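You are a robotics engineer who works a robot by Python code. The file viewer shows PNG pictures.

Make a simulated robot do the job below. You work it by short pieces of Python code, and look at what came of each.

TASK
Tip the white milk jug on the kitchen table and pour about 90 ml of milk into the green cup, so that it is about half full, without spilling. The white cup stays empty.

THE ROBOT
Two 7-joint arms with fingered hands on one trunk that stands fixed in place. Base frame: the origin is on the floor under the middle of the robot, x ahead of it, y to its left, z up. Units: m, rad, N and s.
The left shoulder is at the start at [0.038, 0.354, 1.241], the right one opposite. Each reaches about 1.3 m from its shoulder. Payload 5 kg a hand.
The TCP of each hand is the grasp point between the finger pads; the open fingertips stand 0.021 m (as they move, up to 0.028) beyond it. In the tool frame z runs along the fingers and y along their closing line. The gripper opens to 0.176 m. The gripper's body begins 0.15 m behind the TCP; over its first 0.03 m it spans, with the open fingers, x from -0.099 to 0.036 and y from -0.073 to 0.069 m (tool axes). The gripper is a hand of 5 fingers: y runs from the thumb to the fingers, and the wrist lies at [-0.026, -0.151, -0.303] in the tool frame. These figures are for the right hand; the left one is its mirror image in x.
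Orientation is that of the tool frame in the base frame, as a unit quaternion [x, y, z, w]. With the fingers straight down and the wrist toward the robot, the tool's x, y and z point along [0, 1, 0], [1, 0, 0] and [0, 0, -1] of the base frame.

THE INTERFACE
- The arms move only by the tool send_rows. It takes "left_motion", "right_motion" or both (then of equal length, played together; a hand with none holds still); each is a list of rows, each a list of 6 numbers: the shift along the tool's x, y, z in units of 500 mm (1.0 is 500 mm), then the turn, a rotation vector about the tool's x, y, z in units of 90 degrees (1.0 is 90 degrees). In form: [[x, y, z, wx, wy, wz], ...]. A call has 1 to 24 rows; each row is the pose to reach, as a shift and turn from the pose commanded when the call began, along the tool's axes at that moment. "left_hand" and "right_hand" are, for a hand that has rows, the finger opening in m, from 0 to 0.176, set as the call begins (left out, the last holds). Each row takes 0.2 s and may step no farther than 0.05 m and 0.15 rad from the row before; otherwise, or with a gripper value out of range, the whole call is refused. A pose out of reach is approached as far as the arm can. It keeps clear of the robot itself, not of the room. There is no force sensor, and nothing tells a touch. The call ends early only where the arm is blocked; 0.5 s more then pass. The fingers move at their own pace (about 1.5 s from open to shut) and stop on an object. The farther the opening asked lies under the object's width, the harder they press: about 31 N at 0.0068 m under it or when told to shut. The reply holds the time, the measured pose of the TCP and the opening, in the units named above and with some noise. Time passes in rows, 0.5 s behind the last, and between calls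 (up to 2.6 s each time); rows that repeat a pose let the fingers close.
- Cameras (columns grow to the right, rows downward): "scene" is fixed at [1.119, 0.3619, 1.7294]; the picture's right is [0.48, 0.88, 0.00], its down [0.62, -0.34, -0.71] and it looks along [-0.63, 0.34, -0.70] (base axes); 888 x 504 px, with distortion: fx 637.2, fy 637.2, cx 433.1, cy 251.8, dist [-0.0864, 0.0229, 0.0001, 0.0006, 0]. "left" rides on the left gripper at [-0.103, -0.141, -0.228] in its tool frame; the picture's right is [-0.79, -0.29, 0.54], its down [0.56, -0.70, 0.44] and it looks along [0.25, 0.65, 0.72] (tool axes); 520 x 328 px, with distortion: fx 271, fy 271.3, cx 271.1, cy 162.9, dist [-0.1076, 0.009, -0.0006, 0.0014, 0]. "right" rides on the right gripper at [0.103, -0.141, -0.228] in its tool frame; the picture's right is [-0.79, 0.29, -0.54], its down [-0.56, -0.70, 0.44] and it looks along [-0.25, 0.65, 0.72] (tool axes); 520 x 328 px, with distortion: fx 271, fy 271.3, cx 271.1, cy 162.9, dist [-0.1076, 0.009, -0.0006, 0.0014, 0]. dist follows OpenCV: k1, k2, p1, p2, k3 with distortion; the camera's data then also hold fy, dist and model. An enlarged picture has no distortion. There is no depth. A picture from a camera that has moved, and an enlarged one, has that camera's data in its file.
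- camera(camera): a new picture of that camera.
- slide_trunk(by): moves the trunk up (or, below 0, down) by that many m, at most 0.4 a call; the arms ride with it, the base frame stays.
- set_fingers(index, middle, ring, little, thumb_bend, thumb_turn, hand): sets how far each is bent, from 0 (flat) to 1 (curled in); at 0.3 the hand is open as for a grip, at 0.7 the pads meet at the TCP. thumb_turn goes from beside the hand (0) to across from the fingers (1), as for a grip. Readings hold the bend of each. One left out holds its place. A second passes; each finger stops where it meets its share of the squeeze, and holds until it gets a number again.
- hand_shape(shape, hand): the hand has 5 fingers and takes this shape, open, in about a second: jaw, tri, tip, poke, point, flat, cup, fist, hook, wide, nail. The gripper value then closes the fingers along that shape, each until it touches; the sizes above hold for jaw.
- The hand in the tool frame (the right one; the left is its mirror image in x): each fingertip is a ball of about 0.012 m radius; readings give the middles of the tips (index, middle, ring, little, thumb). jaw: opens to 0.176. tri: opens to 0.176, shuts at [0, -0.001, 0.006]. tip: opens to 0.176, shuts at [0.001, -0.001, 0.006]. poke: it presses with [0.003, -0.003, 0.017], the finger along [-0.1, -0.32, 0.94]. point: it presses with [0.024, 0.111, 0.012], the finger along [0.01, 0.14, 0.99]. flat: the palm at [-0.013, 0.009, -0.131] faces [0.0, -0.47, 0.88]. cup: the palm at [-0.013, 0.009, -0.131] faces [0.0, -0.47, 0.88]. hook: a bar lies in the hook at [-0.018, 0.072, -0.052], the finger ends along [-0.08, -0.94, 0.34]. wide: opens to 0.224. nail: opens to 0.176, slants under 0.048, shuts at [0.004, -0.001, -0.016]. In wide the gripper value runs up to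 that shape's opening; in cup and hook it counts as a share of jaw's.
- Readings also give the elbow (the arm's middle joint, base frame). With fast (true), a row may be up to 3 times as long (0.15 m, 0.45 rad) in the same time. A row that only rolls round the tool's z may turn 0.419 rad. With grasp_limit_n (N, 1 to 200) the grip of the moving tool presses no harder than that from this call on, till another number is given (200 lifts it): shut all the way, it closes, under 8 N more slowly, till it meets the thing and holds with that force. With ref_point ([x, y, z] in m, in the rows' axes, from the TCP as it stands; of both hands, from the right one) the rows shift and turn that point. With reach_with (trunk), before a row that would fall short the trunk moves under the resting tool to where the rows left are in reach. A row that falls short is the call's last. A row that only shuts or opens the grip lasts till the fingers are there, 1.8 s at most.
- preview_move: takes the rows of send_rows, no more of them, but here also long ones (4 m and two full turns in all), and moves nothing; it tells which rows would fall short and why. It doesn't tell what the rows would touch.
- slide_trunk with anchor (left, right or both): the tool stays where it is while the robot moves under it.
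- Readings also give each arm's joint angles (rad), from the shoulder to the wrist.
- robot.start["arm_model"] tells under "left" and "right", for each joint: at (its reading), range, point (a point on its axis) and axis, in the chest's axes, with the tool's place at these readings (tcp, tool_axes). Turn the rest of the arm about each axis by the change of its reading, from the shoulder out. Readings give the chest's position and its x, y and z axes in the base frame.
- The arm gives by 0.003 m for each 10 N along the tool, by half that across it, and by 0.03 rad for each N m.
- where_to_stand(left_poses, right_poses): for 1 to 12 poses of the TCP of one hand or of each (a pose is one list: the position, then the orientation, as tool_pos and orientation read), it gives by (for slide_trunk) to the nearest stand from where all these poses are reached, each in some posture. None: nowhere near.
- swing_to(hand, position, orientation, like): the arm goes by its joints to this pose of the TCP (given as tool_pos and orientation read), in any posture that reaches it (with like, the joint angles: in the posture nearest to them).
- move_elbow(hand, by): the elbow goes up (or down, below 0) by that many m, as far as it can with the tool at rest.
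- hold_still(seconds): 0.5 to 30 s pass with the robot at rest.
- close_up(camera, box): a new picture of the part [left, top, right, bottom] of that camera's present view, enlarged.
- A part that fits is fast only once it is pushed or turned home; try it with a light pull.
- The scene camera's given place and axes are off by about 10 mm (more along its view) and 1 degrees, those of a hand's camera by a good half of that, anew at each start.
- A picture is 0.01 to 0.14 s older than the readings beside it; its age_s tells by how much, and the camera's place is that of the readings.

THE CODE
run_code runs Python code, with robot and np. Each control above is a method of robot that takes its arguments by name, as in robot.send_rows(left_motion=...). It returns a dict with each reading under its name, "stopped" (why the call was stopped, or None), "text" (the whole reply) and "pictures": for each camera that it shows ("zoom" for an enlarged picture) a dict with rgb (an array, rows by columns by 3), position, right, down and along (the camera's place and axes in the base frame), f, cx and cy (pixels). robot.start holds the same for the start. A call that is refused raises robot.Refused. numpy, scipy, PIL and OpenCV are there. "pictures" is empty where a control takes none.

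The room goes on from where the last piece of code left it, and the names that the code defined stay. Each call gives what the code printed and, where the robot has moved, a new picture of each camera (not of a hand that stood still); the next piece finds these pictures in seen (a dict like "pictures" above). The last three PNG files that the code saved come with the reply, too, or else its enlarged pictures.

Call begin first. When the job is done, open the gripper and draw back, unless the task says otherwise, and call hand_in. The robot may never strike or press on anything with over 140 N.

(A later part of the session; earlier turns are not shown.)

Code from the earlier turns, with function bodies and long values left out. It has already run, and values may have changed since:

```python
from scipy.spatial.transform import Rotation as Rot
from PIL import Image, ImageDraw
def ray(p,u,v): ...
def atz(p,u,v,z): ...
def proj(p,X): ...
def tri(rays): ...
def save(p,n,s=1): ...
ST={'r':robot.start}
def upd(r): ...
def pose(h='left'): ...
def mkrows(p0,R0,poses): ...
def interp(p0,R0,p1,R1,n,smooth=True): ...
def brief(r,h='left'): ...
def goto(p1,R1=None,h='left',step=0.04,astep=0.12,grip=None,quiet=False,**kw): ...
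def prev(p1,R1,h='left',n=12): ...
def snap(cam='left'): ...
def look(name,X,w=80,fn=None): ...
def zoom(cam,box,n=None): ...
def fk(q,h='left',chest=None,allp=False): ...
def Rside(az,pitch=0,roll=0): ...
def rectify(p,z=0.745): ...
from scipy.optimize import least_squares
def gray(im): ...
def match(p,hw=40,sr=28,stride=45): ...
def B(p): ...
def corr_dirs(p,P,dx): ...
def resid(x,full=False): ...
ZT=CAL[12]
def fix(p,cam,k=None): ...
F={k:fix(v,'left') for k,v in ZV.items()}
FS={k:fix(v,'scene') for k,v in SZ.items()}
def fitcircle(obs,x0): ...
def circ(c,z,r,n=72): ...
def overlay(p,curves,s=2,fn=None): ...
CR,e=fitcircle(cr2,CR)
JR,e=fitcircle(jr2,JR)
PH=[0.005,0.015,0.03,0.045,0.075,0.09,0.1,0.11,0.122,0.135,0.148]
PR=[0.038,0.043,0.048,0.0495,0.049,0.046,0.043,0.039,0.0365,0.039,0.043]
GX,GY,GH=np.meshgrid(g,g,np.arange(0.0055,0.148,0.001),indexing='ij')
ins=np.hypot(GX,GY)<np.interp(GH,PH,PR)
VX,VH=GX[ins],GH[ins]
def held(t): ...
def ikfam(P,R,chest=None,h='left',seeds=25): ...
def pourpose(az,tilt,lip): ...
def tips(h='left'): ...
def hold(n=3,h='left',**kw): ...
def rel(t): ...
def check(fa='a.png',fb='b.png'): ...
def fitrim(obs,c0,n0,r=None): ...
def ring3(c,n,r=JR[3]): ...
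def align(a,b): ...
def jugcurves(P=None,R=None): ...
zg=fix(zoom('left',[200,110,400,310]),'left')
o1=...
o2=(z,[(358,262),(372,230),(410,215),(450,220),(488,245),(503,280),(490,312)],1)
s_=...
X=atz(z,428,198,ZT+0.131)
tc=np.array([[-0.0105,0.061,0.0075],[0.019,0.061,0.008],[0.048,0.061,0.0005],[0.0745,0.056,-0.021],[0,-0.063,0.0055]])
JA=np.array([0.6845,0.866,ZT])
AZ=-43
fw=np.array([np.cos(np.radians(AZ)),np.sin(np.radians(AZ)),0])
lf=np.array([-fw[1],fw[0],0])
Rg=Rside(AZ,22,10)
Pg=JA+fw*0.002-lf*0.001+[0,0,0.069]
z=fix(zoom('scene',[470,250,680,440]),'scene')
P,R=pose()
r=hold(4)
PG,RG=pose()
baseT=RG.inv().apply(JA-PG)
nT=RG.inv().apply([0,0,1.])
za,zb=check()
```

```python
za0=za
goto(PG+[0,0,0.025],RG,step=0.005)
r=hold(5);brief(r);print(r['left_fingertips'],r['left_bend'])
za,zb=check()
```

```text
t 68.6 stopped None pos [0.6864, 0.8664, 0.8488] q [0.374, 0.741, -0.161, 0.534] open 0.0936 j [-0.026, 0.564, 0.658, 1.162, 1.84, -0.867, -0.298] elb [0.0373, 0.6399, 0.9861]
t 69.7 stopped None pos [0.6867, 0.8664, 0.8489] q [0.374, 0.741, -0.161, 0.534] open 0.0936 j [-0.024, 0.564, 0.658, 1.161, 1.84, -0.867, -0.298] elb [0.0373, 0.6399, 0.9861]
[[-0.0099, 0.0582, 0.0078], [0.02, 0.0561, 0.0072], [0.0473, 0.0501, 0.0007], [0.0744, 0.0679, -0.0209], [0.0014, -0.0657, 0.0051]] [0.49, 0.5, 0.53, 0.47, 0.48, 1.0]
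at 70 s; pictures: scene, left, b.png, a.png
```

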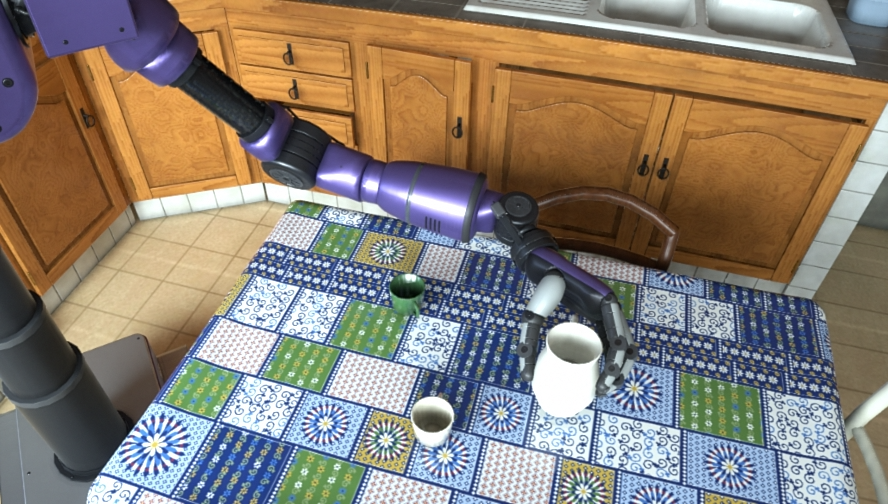

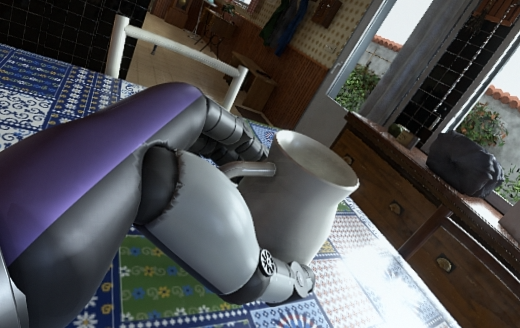

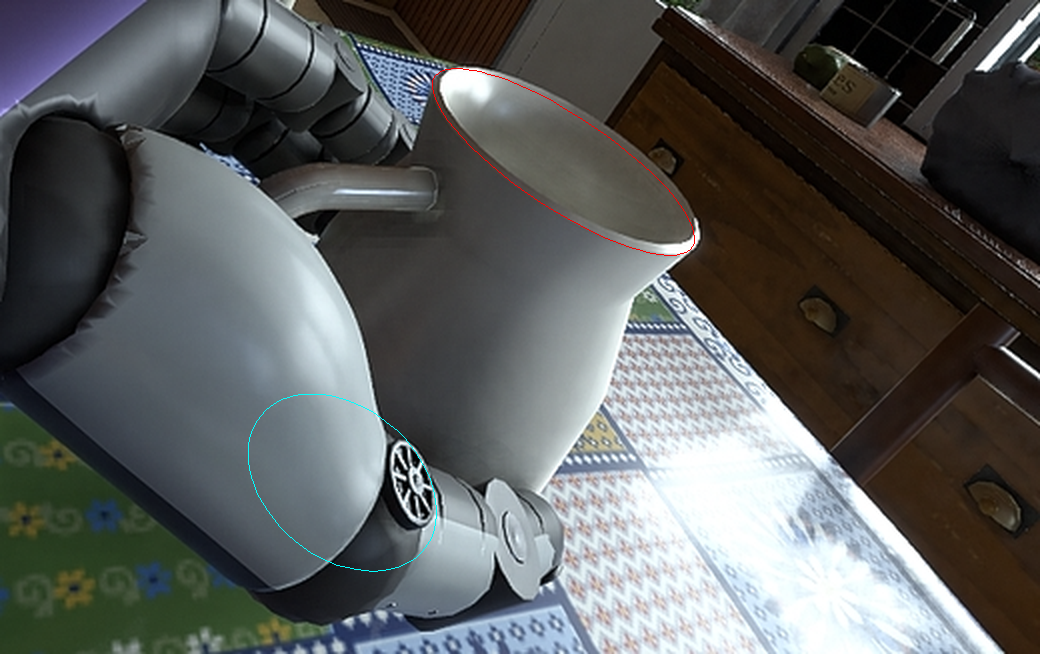

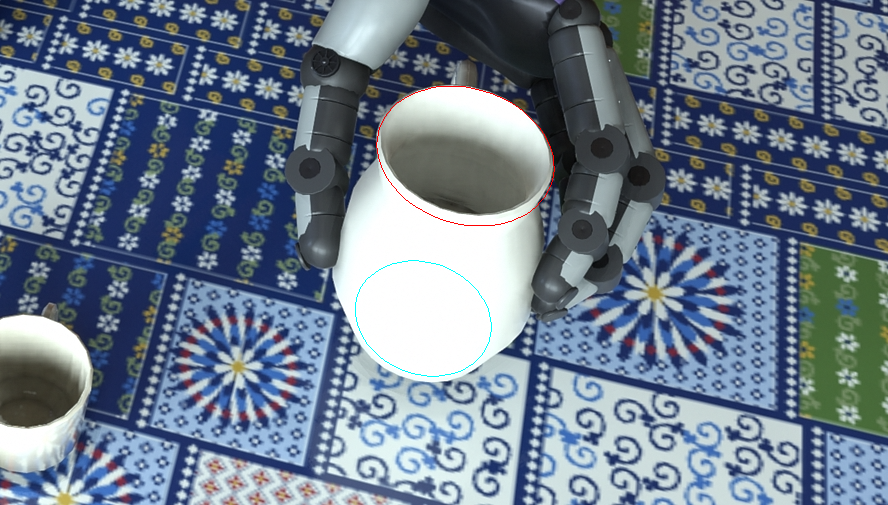

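```python
za1=za
def jugR(az,tilt):
    return Rot.from_euler('z',az,degrees=True)*Rot.from_euler('y',tilt,degrees=True)
RJT=RG.inv()*jugR(AZ,0)      # jug frame in tool frame
LIP=np.array([0.0445,0,0.1483])
def toolfor(az,tilt,pt,local=LIP):
    Rj=jugR(az,tilt);b=np.array(pt)-Rj.apply(local);R=Rj*RJT.inv();return b-R.apply(baseT),R
def jugnow():
    P,R=pose();Rj=R*RJT;b=P+R.apply(baseT);n=Rj.apply([0,0,1.])
    return b,Rj,np.degrees(np.arccos(n[2])),b+Rj.apply(LIP)
def runposes(ps,h='left',**kw):
    pa,Ra=pose(h)
    for i in range(0,len(ps),24):
        ch=ps[i:i+24];r=upd(robot.send_rows(**{h+'_motion':mkrows(pa,Ra,ch)},**kw));pa,Ra=ch[-1]
        if r['stopped']: print('STOP',r['text']);break
    return r
def ease(n): return 0.5-0.5*np.cos(np.pi*np.arange(1,n+1)/n)
MID=np.array([0,0,0.056])
ps=[toolfor(AZ,45*s,JA+[0,0,0.056+0.025+0.012*s],MID) for s in ease(20)]
r=runposes(ps);r=hold(5);brief(r);print(r['left_fingertips'],r['left_bend']);print(jugnow()[2:])
za,zb=check()
```

```text
t 75.2 stopped None pos [0.6914, 0.8586, 0.8581] q [0.437, 0.877, -0.057, 0.189] open 0.0935 j [-0.161, 0.929, 0.314, 1.597, 0.89, -0.848, 0.63] elb [0.0062, 0.7626, 1.1039]
[[-0.0099, 0.0582, 0.0078], [0.0189, 0.0554, 0.0073], [0.0488, 0.0501, -0.0002], [0.0744, 0.0679, -0.0209], [0.0004, -0.0657, 0.005]] [0.49, 0.5, 0.54, 0.47, 0.48, 1.0]
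(np.float64(44.97221907041693), array([0.75538551, 0.7986931 , 0.88520115]))
at 75 s; pictures: scene, left, b.png, a.png
```

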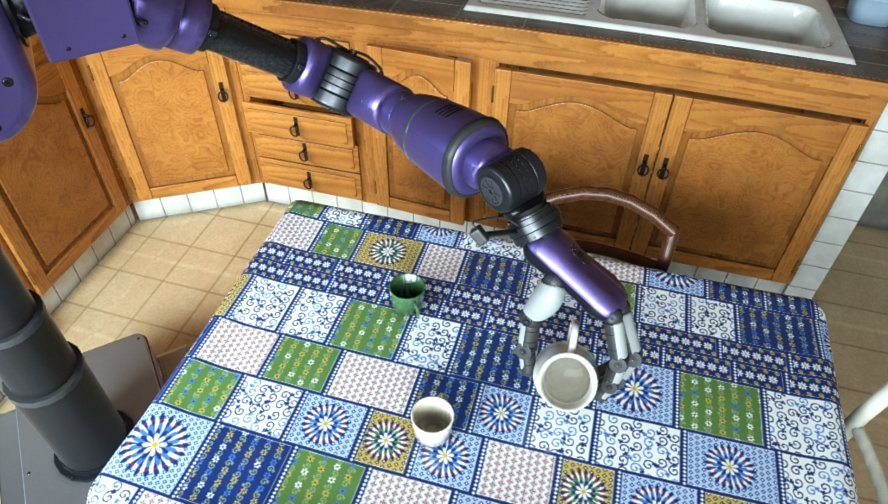

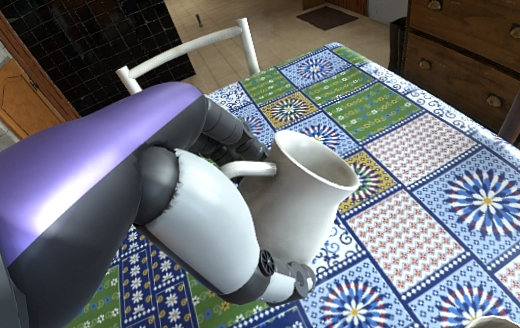

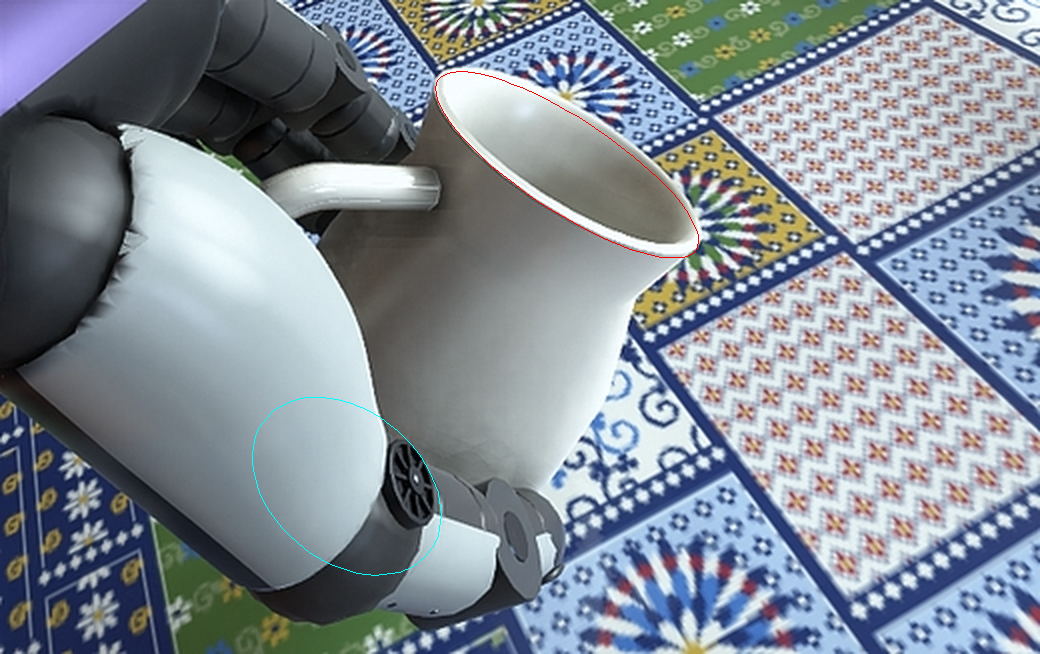

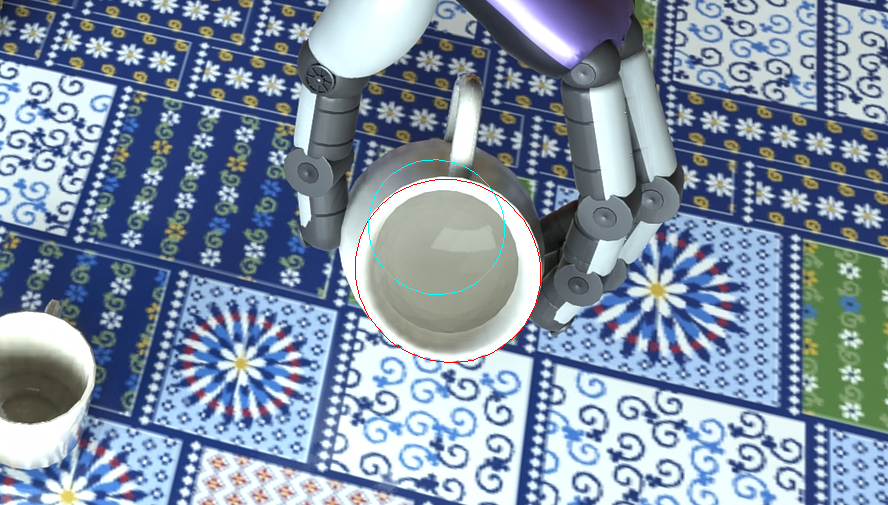

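```python
zi=fix(zoom('scene',[525,338,610,422]),'scene')
im=zi['rgb'].astype(float);lo,hi=90,230
Image.fromarray(zi['rgb']).save('a.png')
Image.fromarray(np.clip((im-lo)/(hi-lo)*255,0,255).astype(np.uint8)).save('b.png')
```

```text
at 75 s; pictures: a.png, b.png
```

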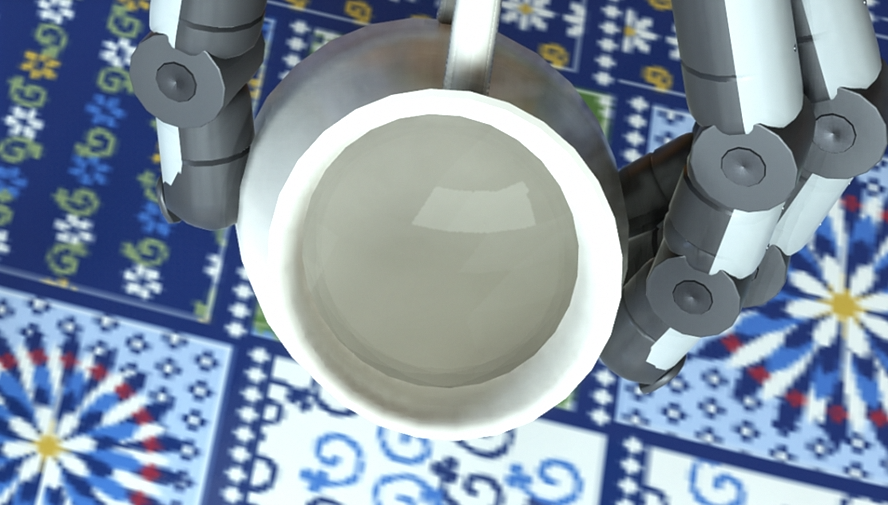

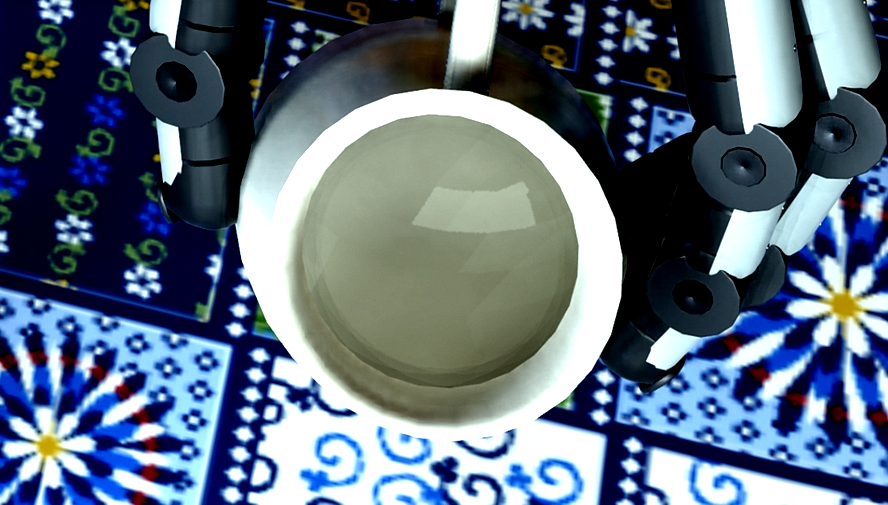

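```python
def enh(p,g=0.45,gain=1.0):
    q=dict(p);q['rgb']=np.clip(255*(p['rgb']/255.*gain)**g,0,255).astype(np.uint8);return q
overlay(enh(F['cup1'],0.45,1.5),[],2,'a.png');overlay(enh(F['cup2'],0.45,1.5),[],2,'b.png')
zc0=fix(zoom('scene',[370,262,450,328]),'scene');overlay(enh(zc0,0.6,1.2),[],1,'c.png')
silc=[(F['cup2'],[(275,290),(283,380),(310,425),(350,462),(410,486),(465,492),(520,478),(560,445),(590,408)],2),(FS['cup'],[(334,235),(345,285),(358,330),(380,358),(420,373),(460,373),(530,330),(542,285),(550,235)],1)]
for h in np.arange(0,0.062,0.005):
    print(round(h,3),[round(min(np.hypot(*(atz(p,u/s,v/s,ZT+h)[:2]-CR[:2])) for u,v in pts)*1000,1) for p,pts,s in silc])
```

```text
0.0 [np.float64(26.7), np.float64(22.1)]
0.005 [np.float64(28.5), np.float64(26.3)]
0.01 [np.float64(30.4), np.float64(29.3)]
0.015 [np.float64(31.2), np.float64(30.9)]
0.02 [np.float64(31.3), np.float64(31.4)]
0.025 [np.float64(31.6), np.float64(31.4)]
0.03 [np.float64(32.1), np.float64(32.0)]
0.035 [np.float64(32.7), np.float64(33.2)]
0.04 [np.float64(33.5), np.float64(34.4)]
0.045 [np.float64(34.3), np.float64(33.9)]
0.05 [np.float64(35.1), np.float64(33.9)]
0.055 [np.float64(36.0), np.float64(34.6)]
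0.06 [np.float64(36.9), np.float64(35.8)]
at 75 s; pictures: a.png, b.png, c.png
```

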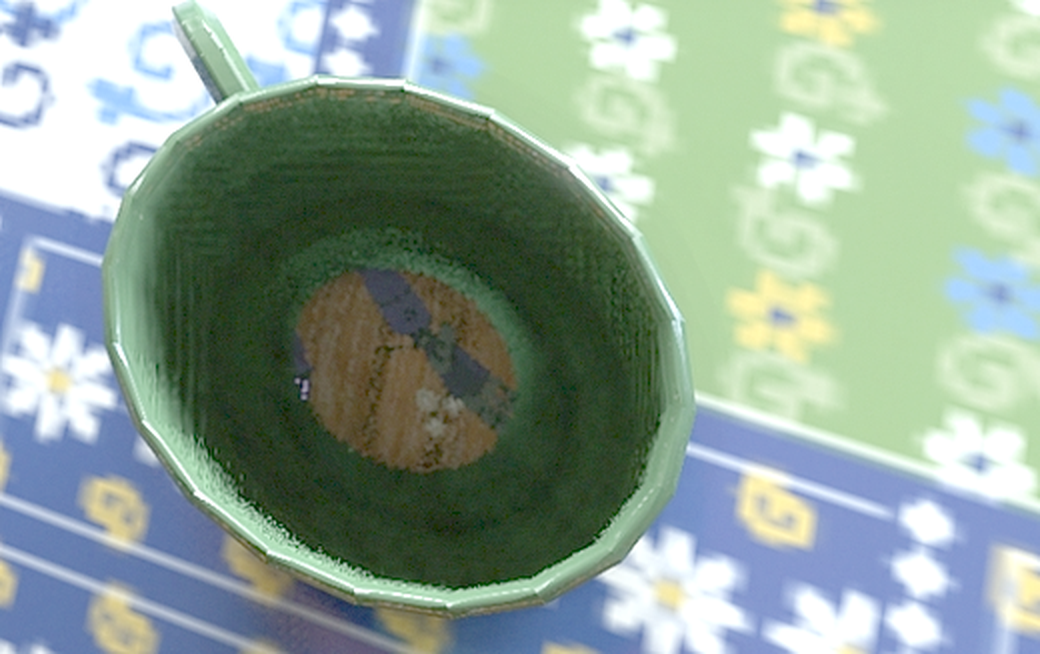

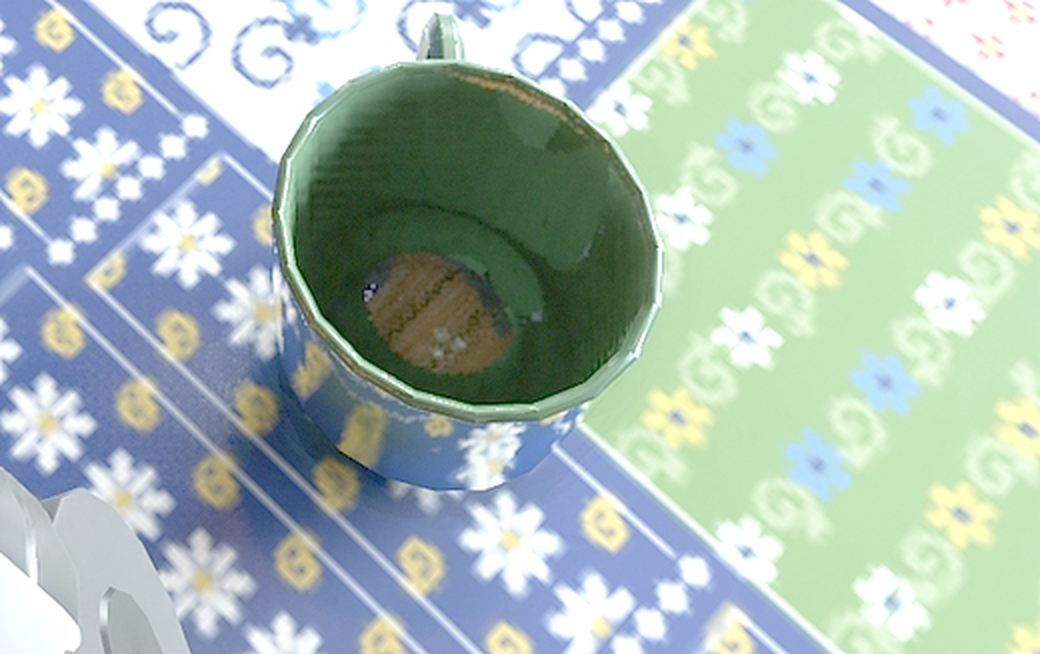

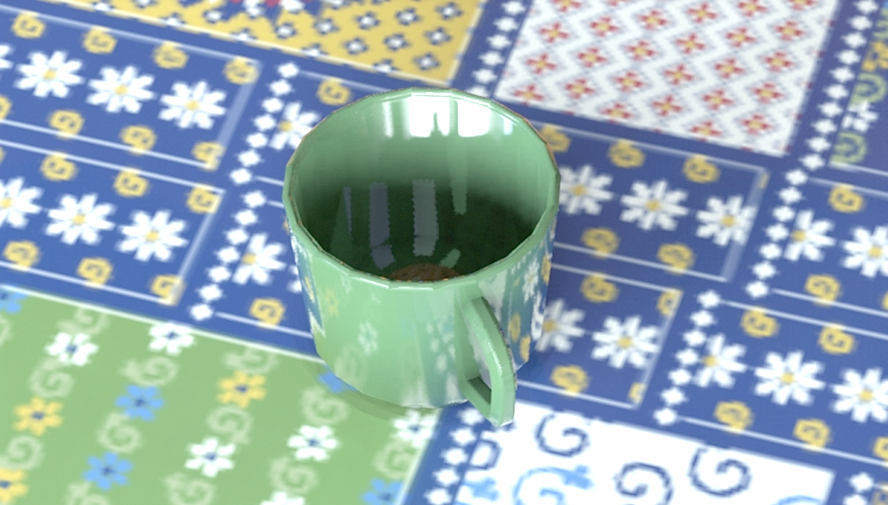

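```python
Cc=np.array([0.3494,0.7364])
def rad(p,pts,s,h): return np.array([np.hypot(*(atz(p,u/s,v/s,ZT+h)[:2]-Cc)) for u,v in pts])*1000
print('inner rim',np.round(rad(F['cup1'],[(118,270),(145,182),(235,105),(318,87),(403,90),(490,120),(570,170),(630,238),(673,325),(680,410),(618,548),(540,590),(447,602),(268,548),(150,422),(120,345)],2,0.062),1))
print('disc',fitcircle([(F['cup1'],[(296,335),(325,283),(375,268),(440,280),(495,325),(520,385),(500,440),(440,471),(370,455),(315,405)],2),(F['cup2'],[(364,290),(380,260),(420,251),(470,268),(505,310),(510,350),(470,374),(420,366),(378,335)],2),(zc0,[(390,274),(420,264),(458,274)],1)],[0.35,0.736,0.762,0.015]))
for h in (0.005,0.008,0.011,0.014,0.017):
    print(h,np.round(rad(F['cup2'],[(360,215),(400,205),(450,208),(490,228),(520,252),(542,290),(545,320)],2,h),1),np.round(rad(zc0,[(385,250),(425,243),(470,250)],1,h),1))
```

```text
inner rim [33.8 34.3 34.3 33.8 33.9 33.7 34.  33.8 34.  33.9 34.5 34.3 34.  34.2
 34.  34.1]
disc (array([0.35155449, 0.73584081, 0.77565366, 0.01400372]), array([ 0.6,  0.4, -0.3, -0.4, -0.2,  0.7,  0.9,  1.4,  1.2,  0.8,  0.2,
        0.6, -0.7, -1. ,  0.3,  1.6, -0.8, -2.6, -1.5, -0.8, -0.3, -0.1]))
0.005 [30.5 31.4 32.2 31.6 31.  29.  26.3] [30.2 30.9 31. ]
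0.008 [29.4 30.  30.7 30.1 29.6 27.8 25.3] [27.6 28.2 28.6]
0.011 [28.3 28.6 29.2 28.6 28.2 26.6 24.4] [25.  25.4 26.2]
0.014 [27.2 27.3 27.7 27.1 26.8 25.5 23.5] [22.4 22.7 23.9]
0.017 [26.2 26.  26.2 25.6 25.5 24.3 22.7] [19.9 20.  21.7]
at 75 s; pictures: none, as the robot has not moved
```

```python
AZP=-70;fp=np.array([np.cos(np.radians(AZP)),np.sin(np.radians(AZP)),0]);lp=np.array([-fp[1],fp[0],0])
C3=np.array([Cc[0],Cc[1],ZT])
OH=np.array([0,0.015,0.03,0.045,0.075,0.09,0.105,0.122,0.135,0.1483]);OR=np.array([0.04,0.046,0.052,0.053,0.052,0.05,0.045,0.0395,0.0415,0.045])
def lipz(t):
    tt=np.radians(t);hh=np.linspace(0,0.1483,60);rr=np.interp(hh,OH,OR)
    v=-(0.1483-hh)*np.cos(tt)-(rr-0.0445)*np.sin(tt);x=-(0.1483-hh)*np.sin(tt)+(rr-0.0445)*np.cos(tt)-0.012
    return max(-v.min()+0.022,0.062+0.012-v[x>-0.042].min())
print([(t,round(lipz(t),3)) for t in (25,35,45,55,60,65,70,75,80)])
def pourp(t,back=0.012,dz=0): return toolfor(AZP,t,C3-fp*back+[0,0,lipz(t)+dz])
b,Rj,t_,l_=jugnow();M0=b+Rj.apply(MID)
M1=JA+[0,0,0.17]
Pp,Rp=pourp(25,dz=0.07);M2=Pp+Rp.apply(baseT)+(Rp*RJT).apply(MID);print(M0,M1,M2)
plan=[toolfor(AZ,25,M1,MID)]+[toolfor(AZ+(AZP-AZ)*s,25,M1+(M2-M1)*s,MID) for s in np.linspace(0.2,1,5)]+[pourp(t) for t in (25,35,45,55,65,70,75,80,85)]
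print(robot.preview_move(left_motion=mkrows(*pose(),plan))['text'])
```

```text
[(25, np.float64(0.157)), (35, np.float64(0.141)), (45, np.float64(0.124)), (55, np.float64(0.103)), (60, np.float64(0.092)), (65, np.float64(0.083)), (70, np.float64(0.081)), (75, np.float64(0.077)), (80, np.float64(0.074))]
[0.68444249 0.86442734 0.85135388] [0.6845     0.866      0.92772033] [0.31816044 0.82222998 0.91998304]
every row is in reach
left fingertips at the last pose, as now bent (base frame): [[0.375, 0.829, 0.855], [0.367, 0.856, 0.864], [0.357, 0.88, 0.879], [0.373, 0.902, 0.906], [0.251, 0.816, 0.866]]
at 75 s; pictures: scene
```

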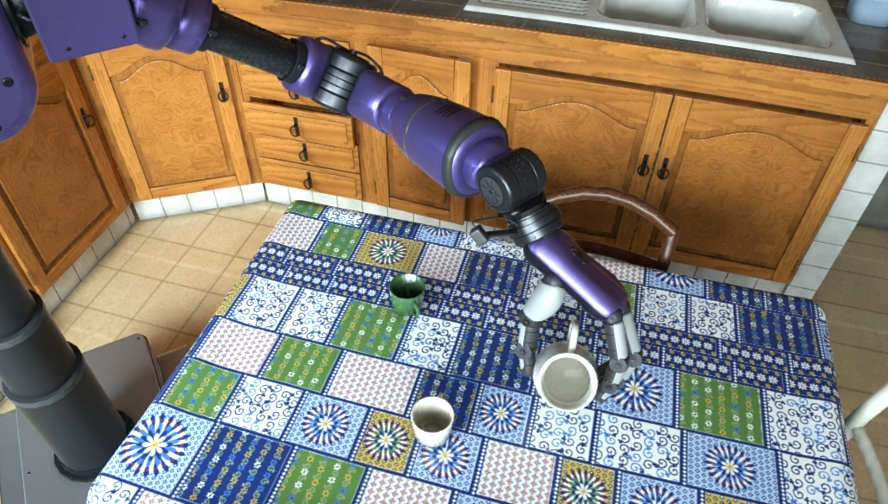

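```python
r=runposes([toolfor(AZ,45-20*s,M0+(M1-M0)*s,MID) for s in ease(14)]);brief(r)
r=runposes([toolfor(AZ+(AZP-AZ)*s,25,M1+(M2-M1)*s,MID) for s in ease(24)]);brief(r)
r=hold(4);print(r['left_fingertips'],r['left_bend']);print(jugnow()[2:])
za,zb=check()
```

```text
t 78.2 stopped None pos [0.6887, 0.8617, 0.9365] q [0.414, 0.835, -0.1, 0.348] open 0.0933 j [-0.253, 0.857, 0.534, 1.583, 1.283, -0.74, 0.422] elb [-0.0292, 0.7446, 1.0825]
t 83.2 stopped None pos [0.321, 0.8172, 0.9278] q [0.601, 0.711, -0.18, 0.319] open 0.0927 j [-0.707, 0.585, 1.089, 1.655, 1.895, -1.328, -0.408] elb [-0.2267, 0.656, 1.0858]
[[-0.0108, 0.0579, 0.0064], [0.0195, 0.0548, 0.0071], [0.0481, 0.0492, 0.0007], [0.0744, 0.0679, -0.0209], [0.0, -0.0657, 0.0045]] [0.49, 0.5, 0.54, 0.47, 0.48, 1.0]
(np.float64(24.842086703568032), array([0.3450708 , 0.74811029, 0.98310809]))
at 84 s; pictures: scene, left, b.png, a.png
```

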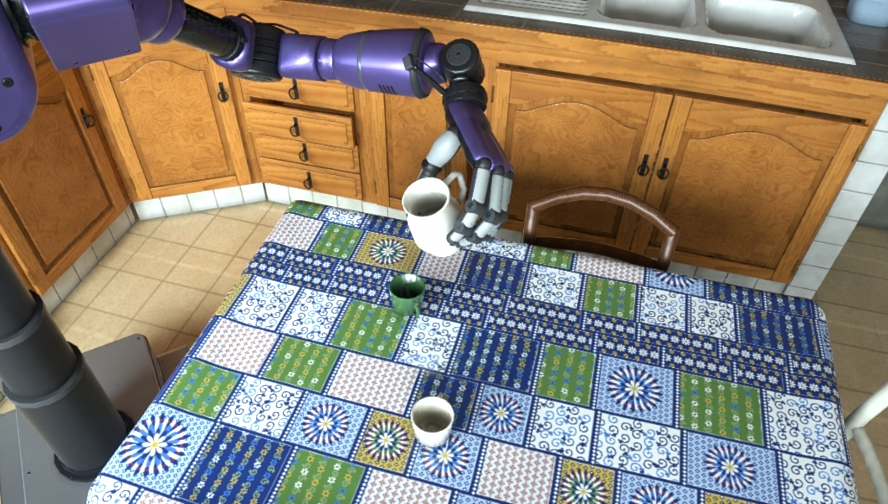

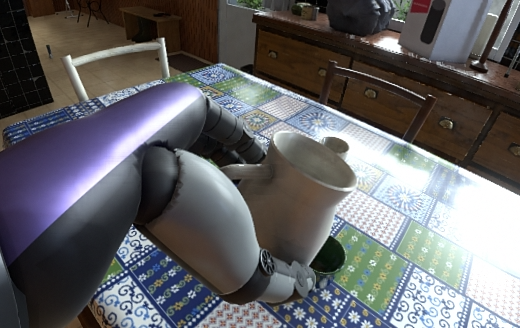

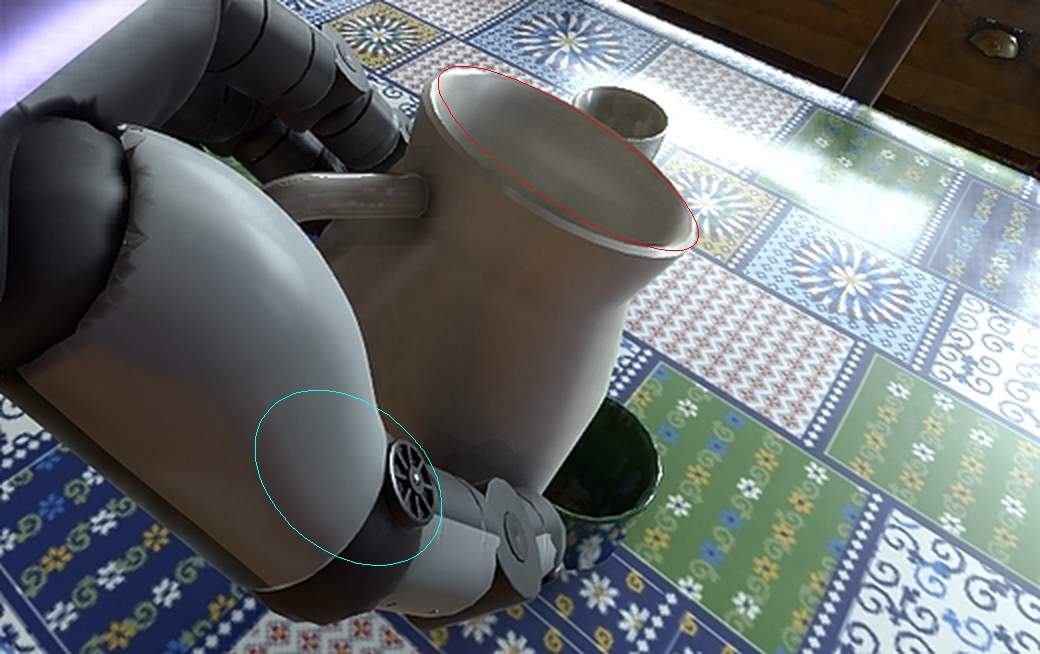

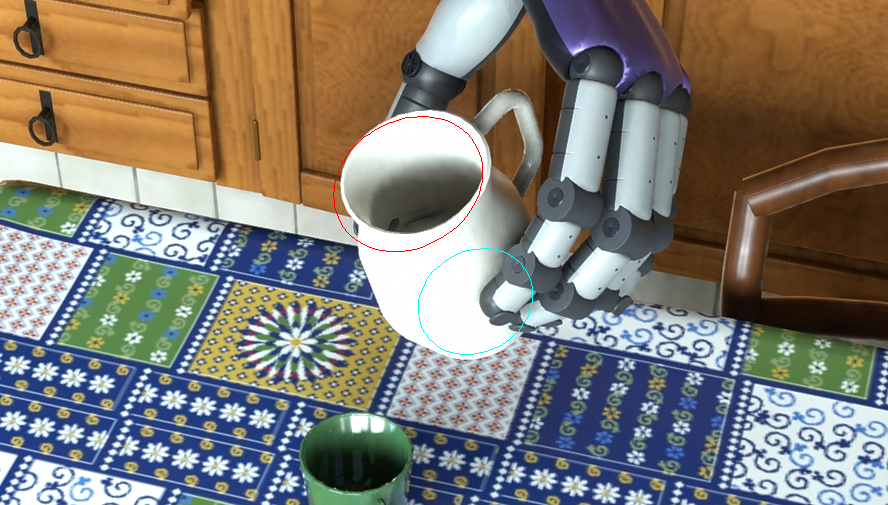

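```python
def refit(obs,apply=True):
    global baseT,nT,RJT
    b,Rj,t_,l_=jugnow();n0=Rj.apply([0,0,1.])
    c,n,e=fitrim(obs,b+n0*0.1483,n0)
    print('res',e);P,R=pose()
    print('rim shift (jug axes, mm)',np.round(Rj.inv().apply(c-b-n0*0.1483)*1000,1),'axis change deg',np.round(np.degrees(Rj.inv().apply(n)[:2]),2))
    if apply:
        Rj2=align(n0,n)*Rj;RJT=R.inv()*Rj2;nT=R.inv().apply(n);baseT=R.inv().apply(c-n*0.1483-P)
        print('tips in jug',np.round(Rj2.inv().apply(tips()-(c-n*0.1483)),4));print(jugnow()[2:])
refit([(za,[(421,92),(432,72),(460,66),(510,78),(570,104),(640,150),(685,200),(696,235),(680,256),(650,258),(590,243),(520,205),(460,155),(430,118)],2),(zb,[(341,185),(352,148),(385,120),(425,109),(465,117),(488,145),(492,178)],1)],apply=False)
overlay(za,[],3,'b.png');overlay(zb,[],2).crop((600,150,1250,750)).save('a.png')
```

```text
res [-0.8 -0.4  0.1 -0.4 -0.1  0.7  1.1  1.9  2.1  1.2  0.7 -0.2 -0.9 -0.9
 -1.  -0.3 -0.3  0.2  1.2  1.4  3.7]
rim shift (jug axes, mm) [-7.7 -2.2 -0. ] axis change deg [-4.13 -1.02]
at 84 s; pictures: b.png, a.png
```

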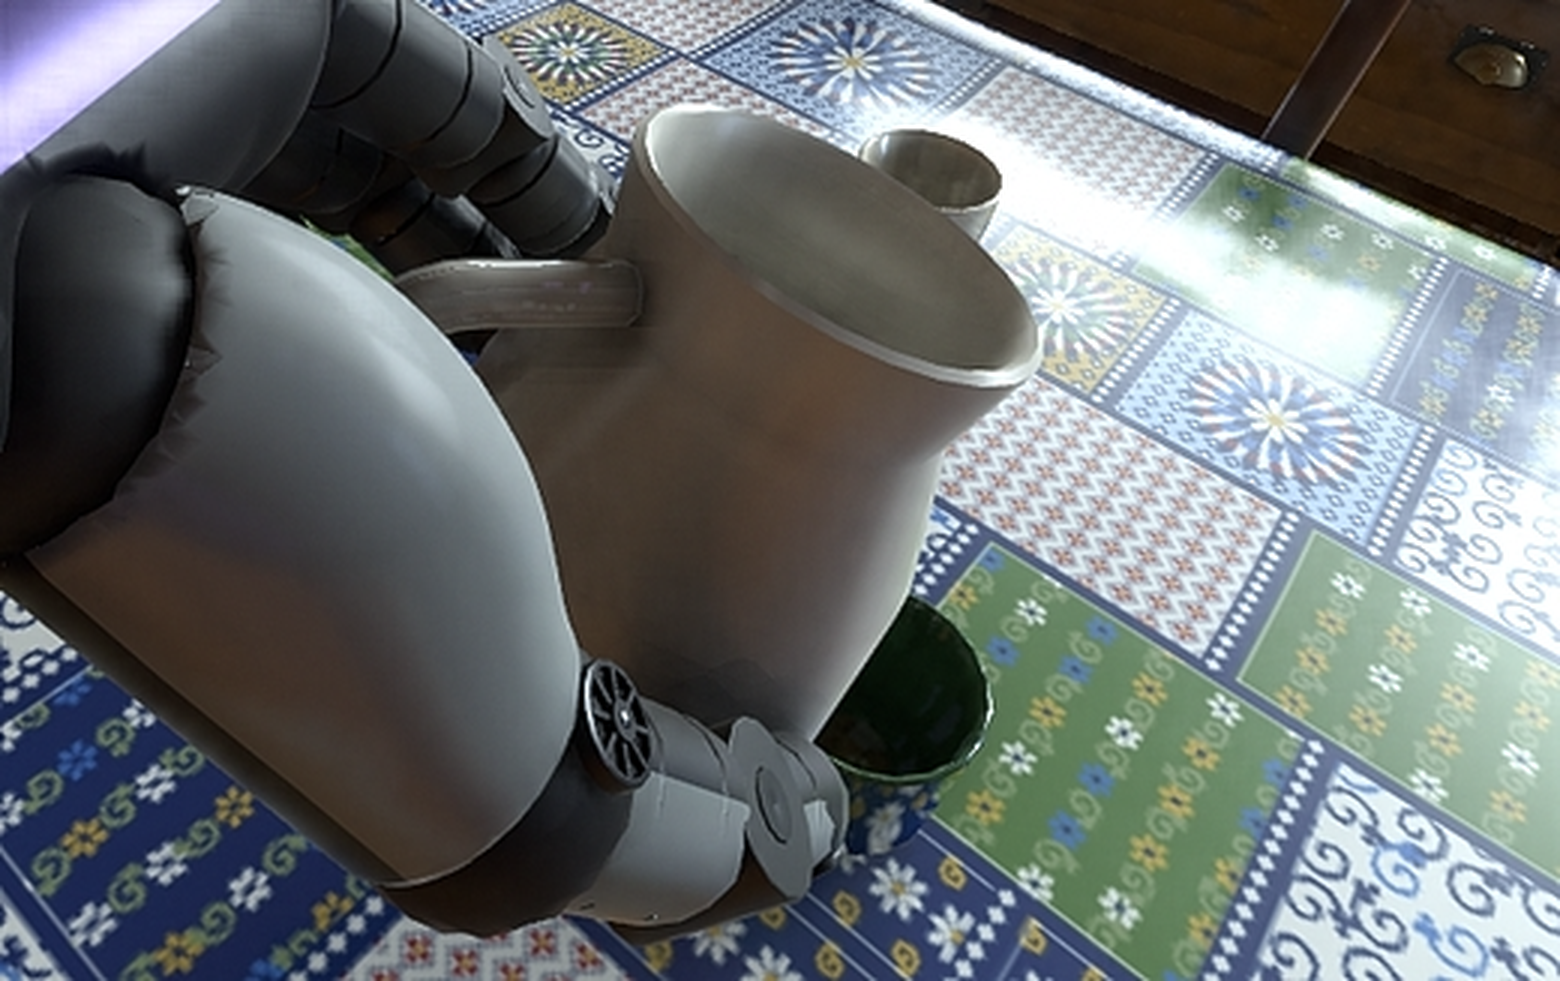

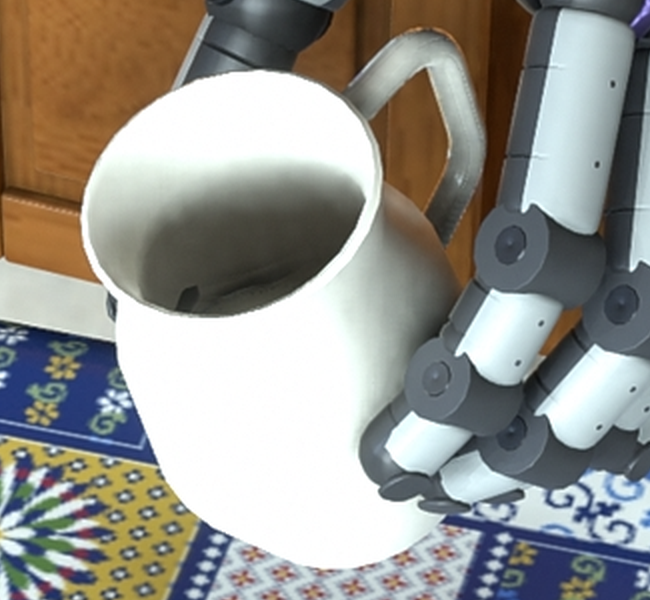

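```python
refit([(za,[(421,92),(432,72),(460,66),(510,78),(570,104),(640,150),(685,200),(696,235),(680,256),(650,258),(590,243),(520,205),(460,155),(430,118)],2),(zb,[(341,185),(352,148),(385,120),(425,109),(465,117),(488,145),(492,178)],1)])
def moveto_tilt(t1,n,back=0.012,dz=0.0,side=0.0,tail=0):
    P0,R0=pose();b,Rj,t0,l0=jugnow()
    def pp(t): return toolfor(AZP,t,C3-fp*back+lp*side+[0,0,lipz(t)+dz])
    Pa,Ra=pp(t0);dP=P0-Pa;dR=(R0*Ra.inv()).as_rotvec();ps=[]
    for s in ease(n):
        P,R=pp(t0+(t1-t0)*s);ps.append((P+dP*(1-s),Rot.from_rotvec(dR*(1-s))*R))
    ps+= [ps[-1]]*tail
    r=runposes(ps);b,Rj,t,l=jugnow();d=l-C3
    print('t',r['time_s'],'tilt %.1f lip fwd %.4f side %.4f h %.4f'%(t,d@fp,d@lp,d[2]),'open',r['left_opening'],'j',r['left_joint angles'],'elb',r['left_elbow'])
    return r
def check2(fa='a.png',fb='b.png'):
    z=fix(zoom('left',[230,110,430,290]),'left')
    cupc=[(circ(Cc,ZT+0.062,0.0355),'yellow')]
    overlay(z,jugcurves()[:1]+cupc,2,fb)
    zs=fix(zoom('scene',[345,225,495,330]),'scene')
    overlay(zs,jugcurves()[:1]+cupc,1,fa)
    return z,zs
r=moveto_tilt(55,22,dz=0.012,tail=2)
za,zb=check2()
```

```text
res [-0.8 -0.4  0.1 -0.4 -0.1  0.7  1.1  1.9  2.1  1.2  0.7 -0.2 -0.9 -0.9
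 -1.  -0.3 -0.3  0.2  1.2  1.4  3.7]
rim shift (jug axes, mm) [-7.7 -2.2 -0. ] axis change deg [-4.13 -1.02]
tips in jug [[ 0.0183  0.0565  0.0816]
 [ 0.0055  0.0583  0.054 ]
 [-0.0132  0.0574  0.0308]
 [-0.0427  0.0802  0.0197]
 [ 0.0025 -0.0637  0.0555]]
(np.float64(20.739895090617143), array([0.34104895, 0.75277785, 0.98926707]))
t 89.0 tilt 54.8 lip fwd -0.0133 side -0.0007 h 0.1169 open 0.0924 j [-0.867, 0.576, 1.005, 1.998, 1.319, -1.054, -0.264] elb [-0.2715, 0.6522, 1.1263]
at 89 s; pictures: scene, left, b.png, a.png
```

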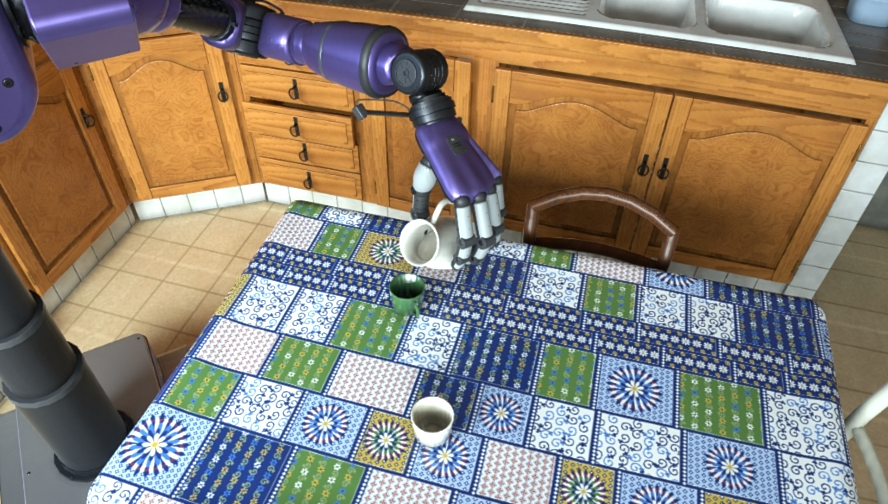

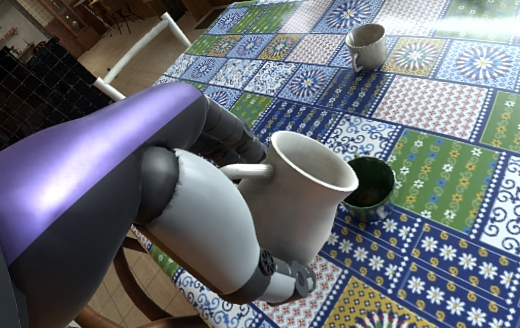

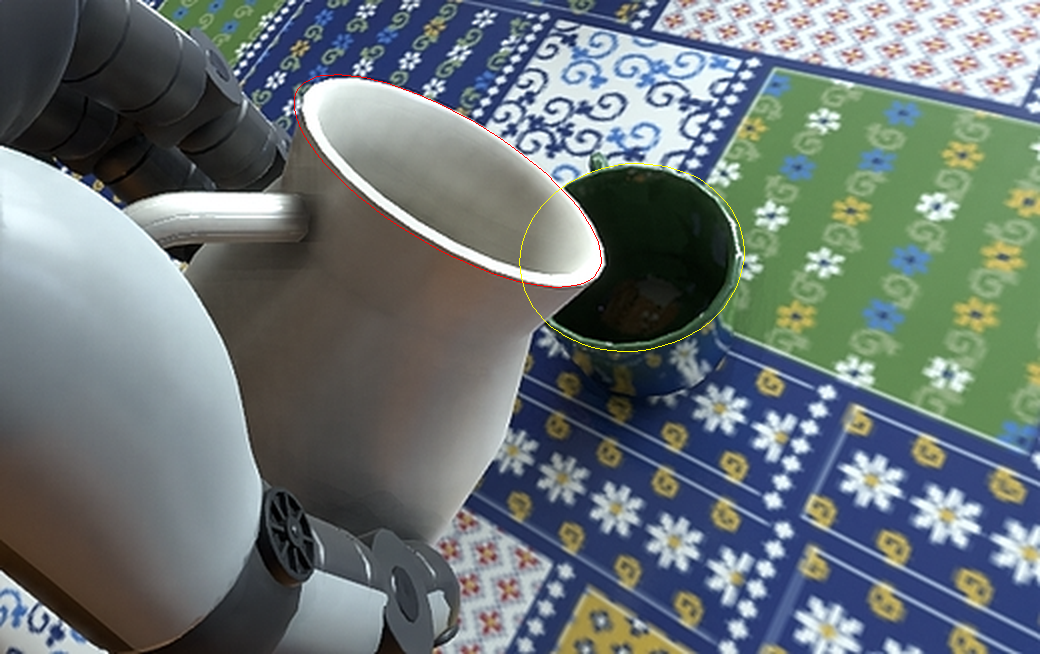

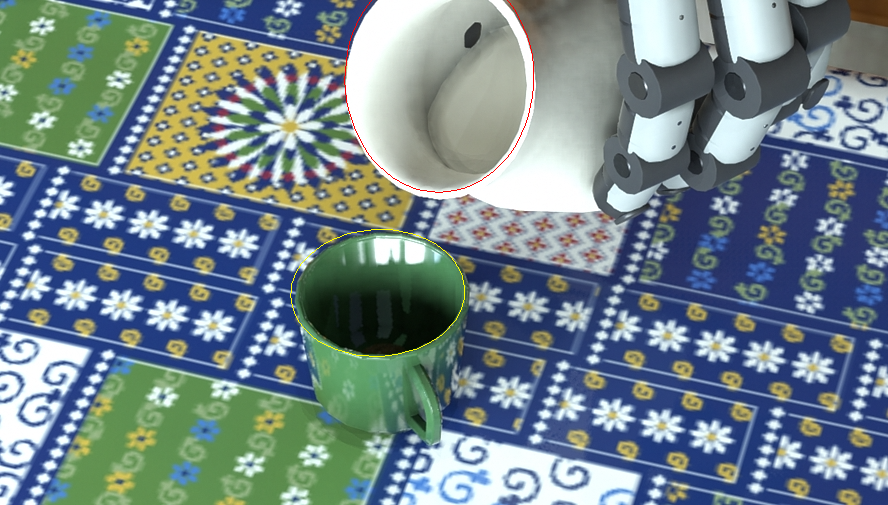

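```python
def hit_inner(p,u,v,b,Rj):
    o,d=ray(p,u,v);o=Rj.inv().apply(o-b);d=Rj.inv().apply(d)
    t0=(0.1483-o[2])/d[2];ts=t0+np.arange(0,0.2,0.0002);X=o+np.outer(ts,d)
    k=np.argmax((np.hypot(X[:,0],X[:,1])>np.interp(X[:,2],PH,PR))|(X[:,2]<0.005));return X[k],b+Rj.apply(X[k])
VY=GY[ins]
def vol_below(z,b,Rj):
    M=Rj.as_matrix()[2];return ((M[0]*VX+M[1]*VY+M[2]*VH+b[2])<z).sum()/1000
b,Rj,t,l=jugnow()
for uv in [(500,28),(470,50),(440,85),(428,120),(435,148),(455,167),(480,174)]:
    Xl,Xw=hit_inner(zb,*uv,b,Rj);print(np.round(Xl,3),round(Xw[2]-l[2],4),vol_below(Xw[2],b,Rj))
```

```text
[-0.001 -0.049  0.035] -0.028 236.3
[ 0.01  -0.048  0.052] -0.0273 243.127
[ 0.024 -0.043  0.073] -0.0267 248.465
[ 0.034 -0.03   0.093] -0.0236 278.939
[ 0.038 -0.012  0.109] -0.0172 342.889
[0.036 0.008 0.122] -0.0077 441.397
[0.027 0.03  0.139] 0.0089 616.196
at 89 s; pictures: none, as the robot has not moved
```

```python
r=moveto_tilt(66,16,dz=0.002,back=0.011,tail=3)
za,zb=check2()
```

```text
t 92.9 tilt 66.1 lip fwd -0.0114 side 0.0014 h 0.0852 open 0.0925 j [-0.881, 0.576, 0.934, 2.112, 1.033, -1.03, -0.138] elb [-0.2779, 0.652, 1.1284]
at 93 s; pictures: scene, left, b.png, a.png
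```

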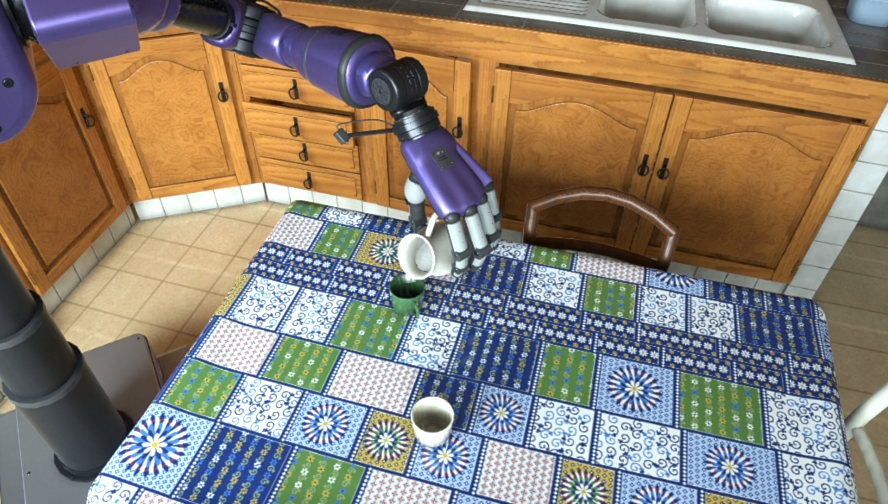

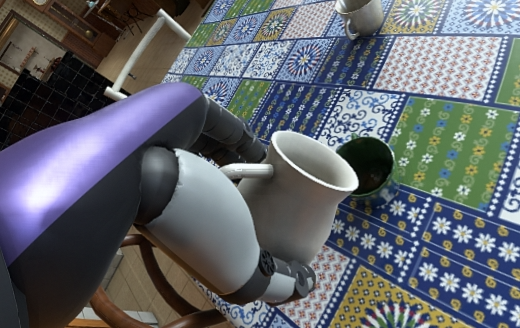

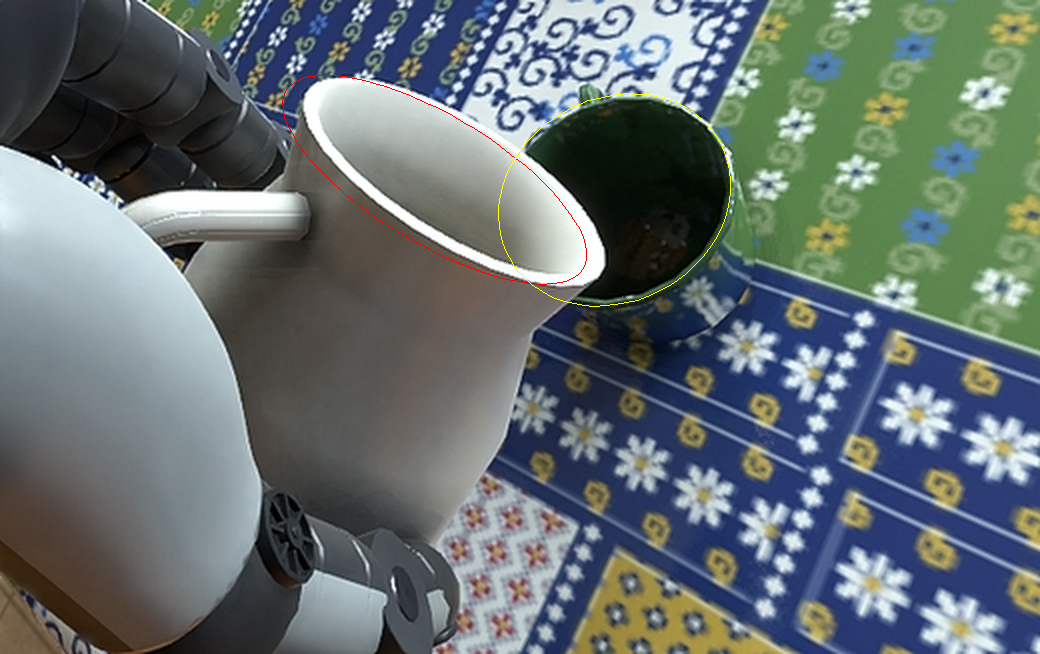

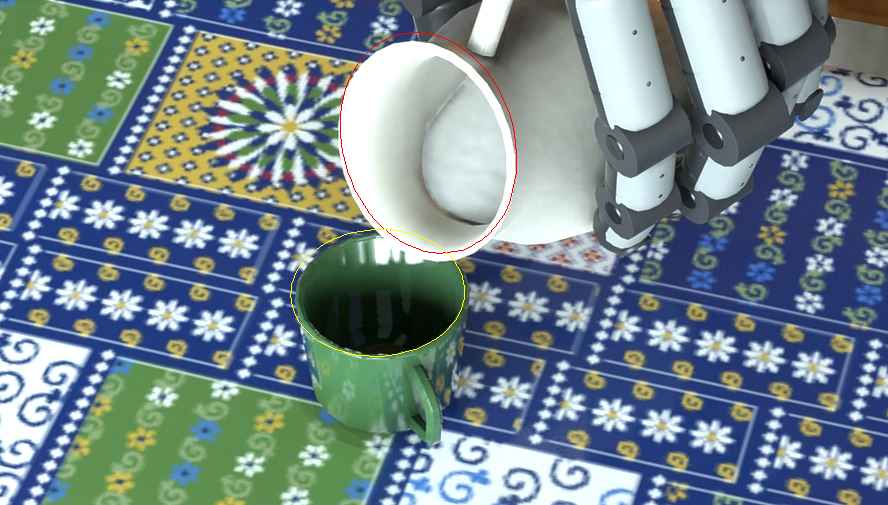

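```python
def status():
    r=upd(robot.hold_still(seconds=0.5));b,Rj,t,l=jugnow();d=l-C3
    print('t',r['time_s'],'tilt %.1f lip fwd %.4f side %.4f h %.4f'%(t,d@fp,d@lp,d[2]),'open',r['left_opening'],'j',r['left_joint angles'],'chest',r['chest position'])
status()
za,zb=check2()
b,Rj,t,l=jugnow()
for uv in [(465,78),(440,105),(425,140),(424,175),(440,205),(465,220)]:
    Xl,Xw=hit_inner(zb,*uv,b,Rj);print(np.round(Xl,3),round(Xw[2]-l[2],4),vol_below(Xw[2],b,Rj))
```

```text
t 94.0 tilt 66.1 lip fwd -0.0113 side 0.0014 h 0.0852 open 0.0925 j [-0.881, 0.576, 0.934, 2.112, 1.033, -1.03, -0.138] chest [0.0241, 0.0, 1.3944]
[ 0.012 -0.048  0.059] -0.0062 255.053
[ 0.02  -0.044  0.078] -0.0059 258.355
[ 0.028 -0.034  0.097] -0.0053 264.016
[ 0.033 -0.02   0.113] -0.0041 276.473
[ 0.037 -0.003  0.12 ] -0.0042 275.574
[0.035 0.013 0.124] -0.001 308.232
at 94 s; pictures: scene, b.png, a.png
```

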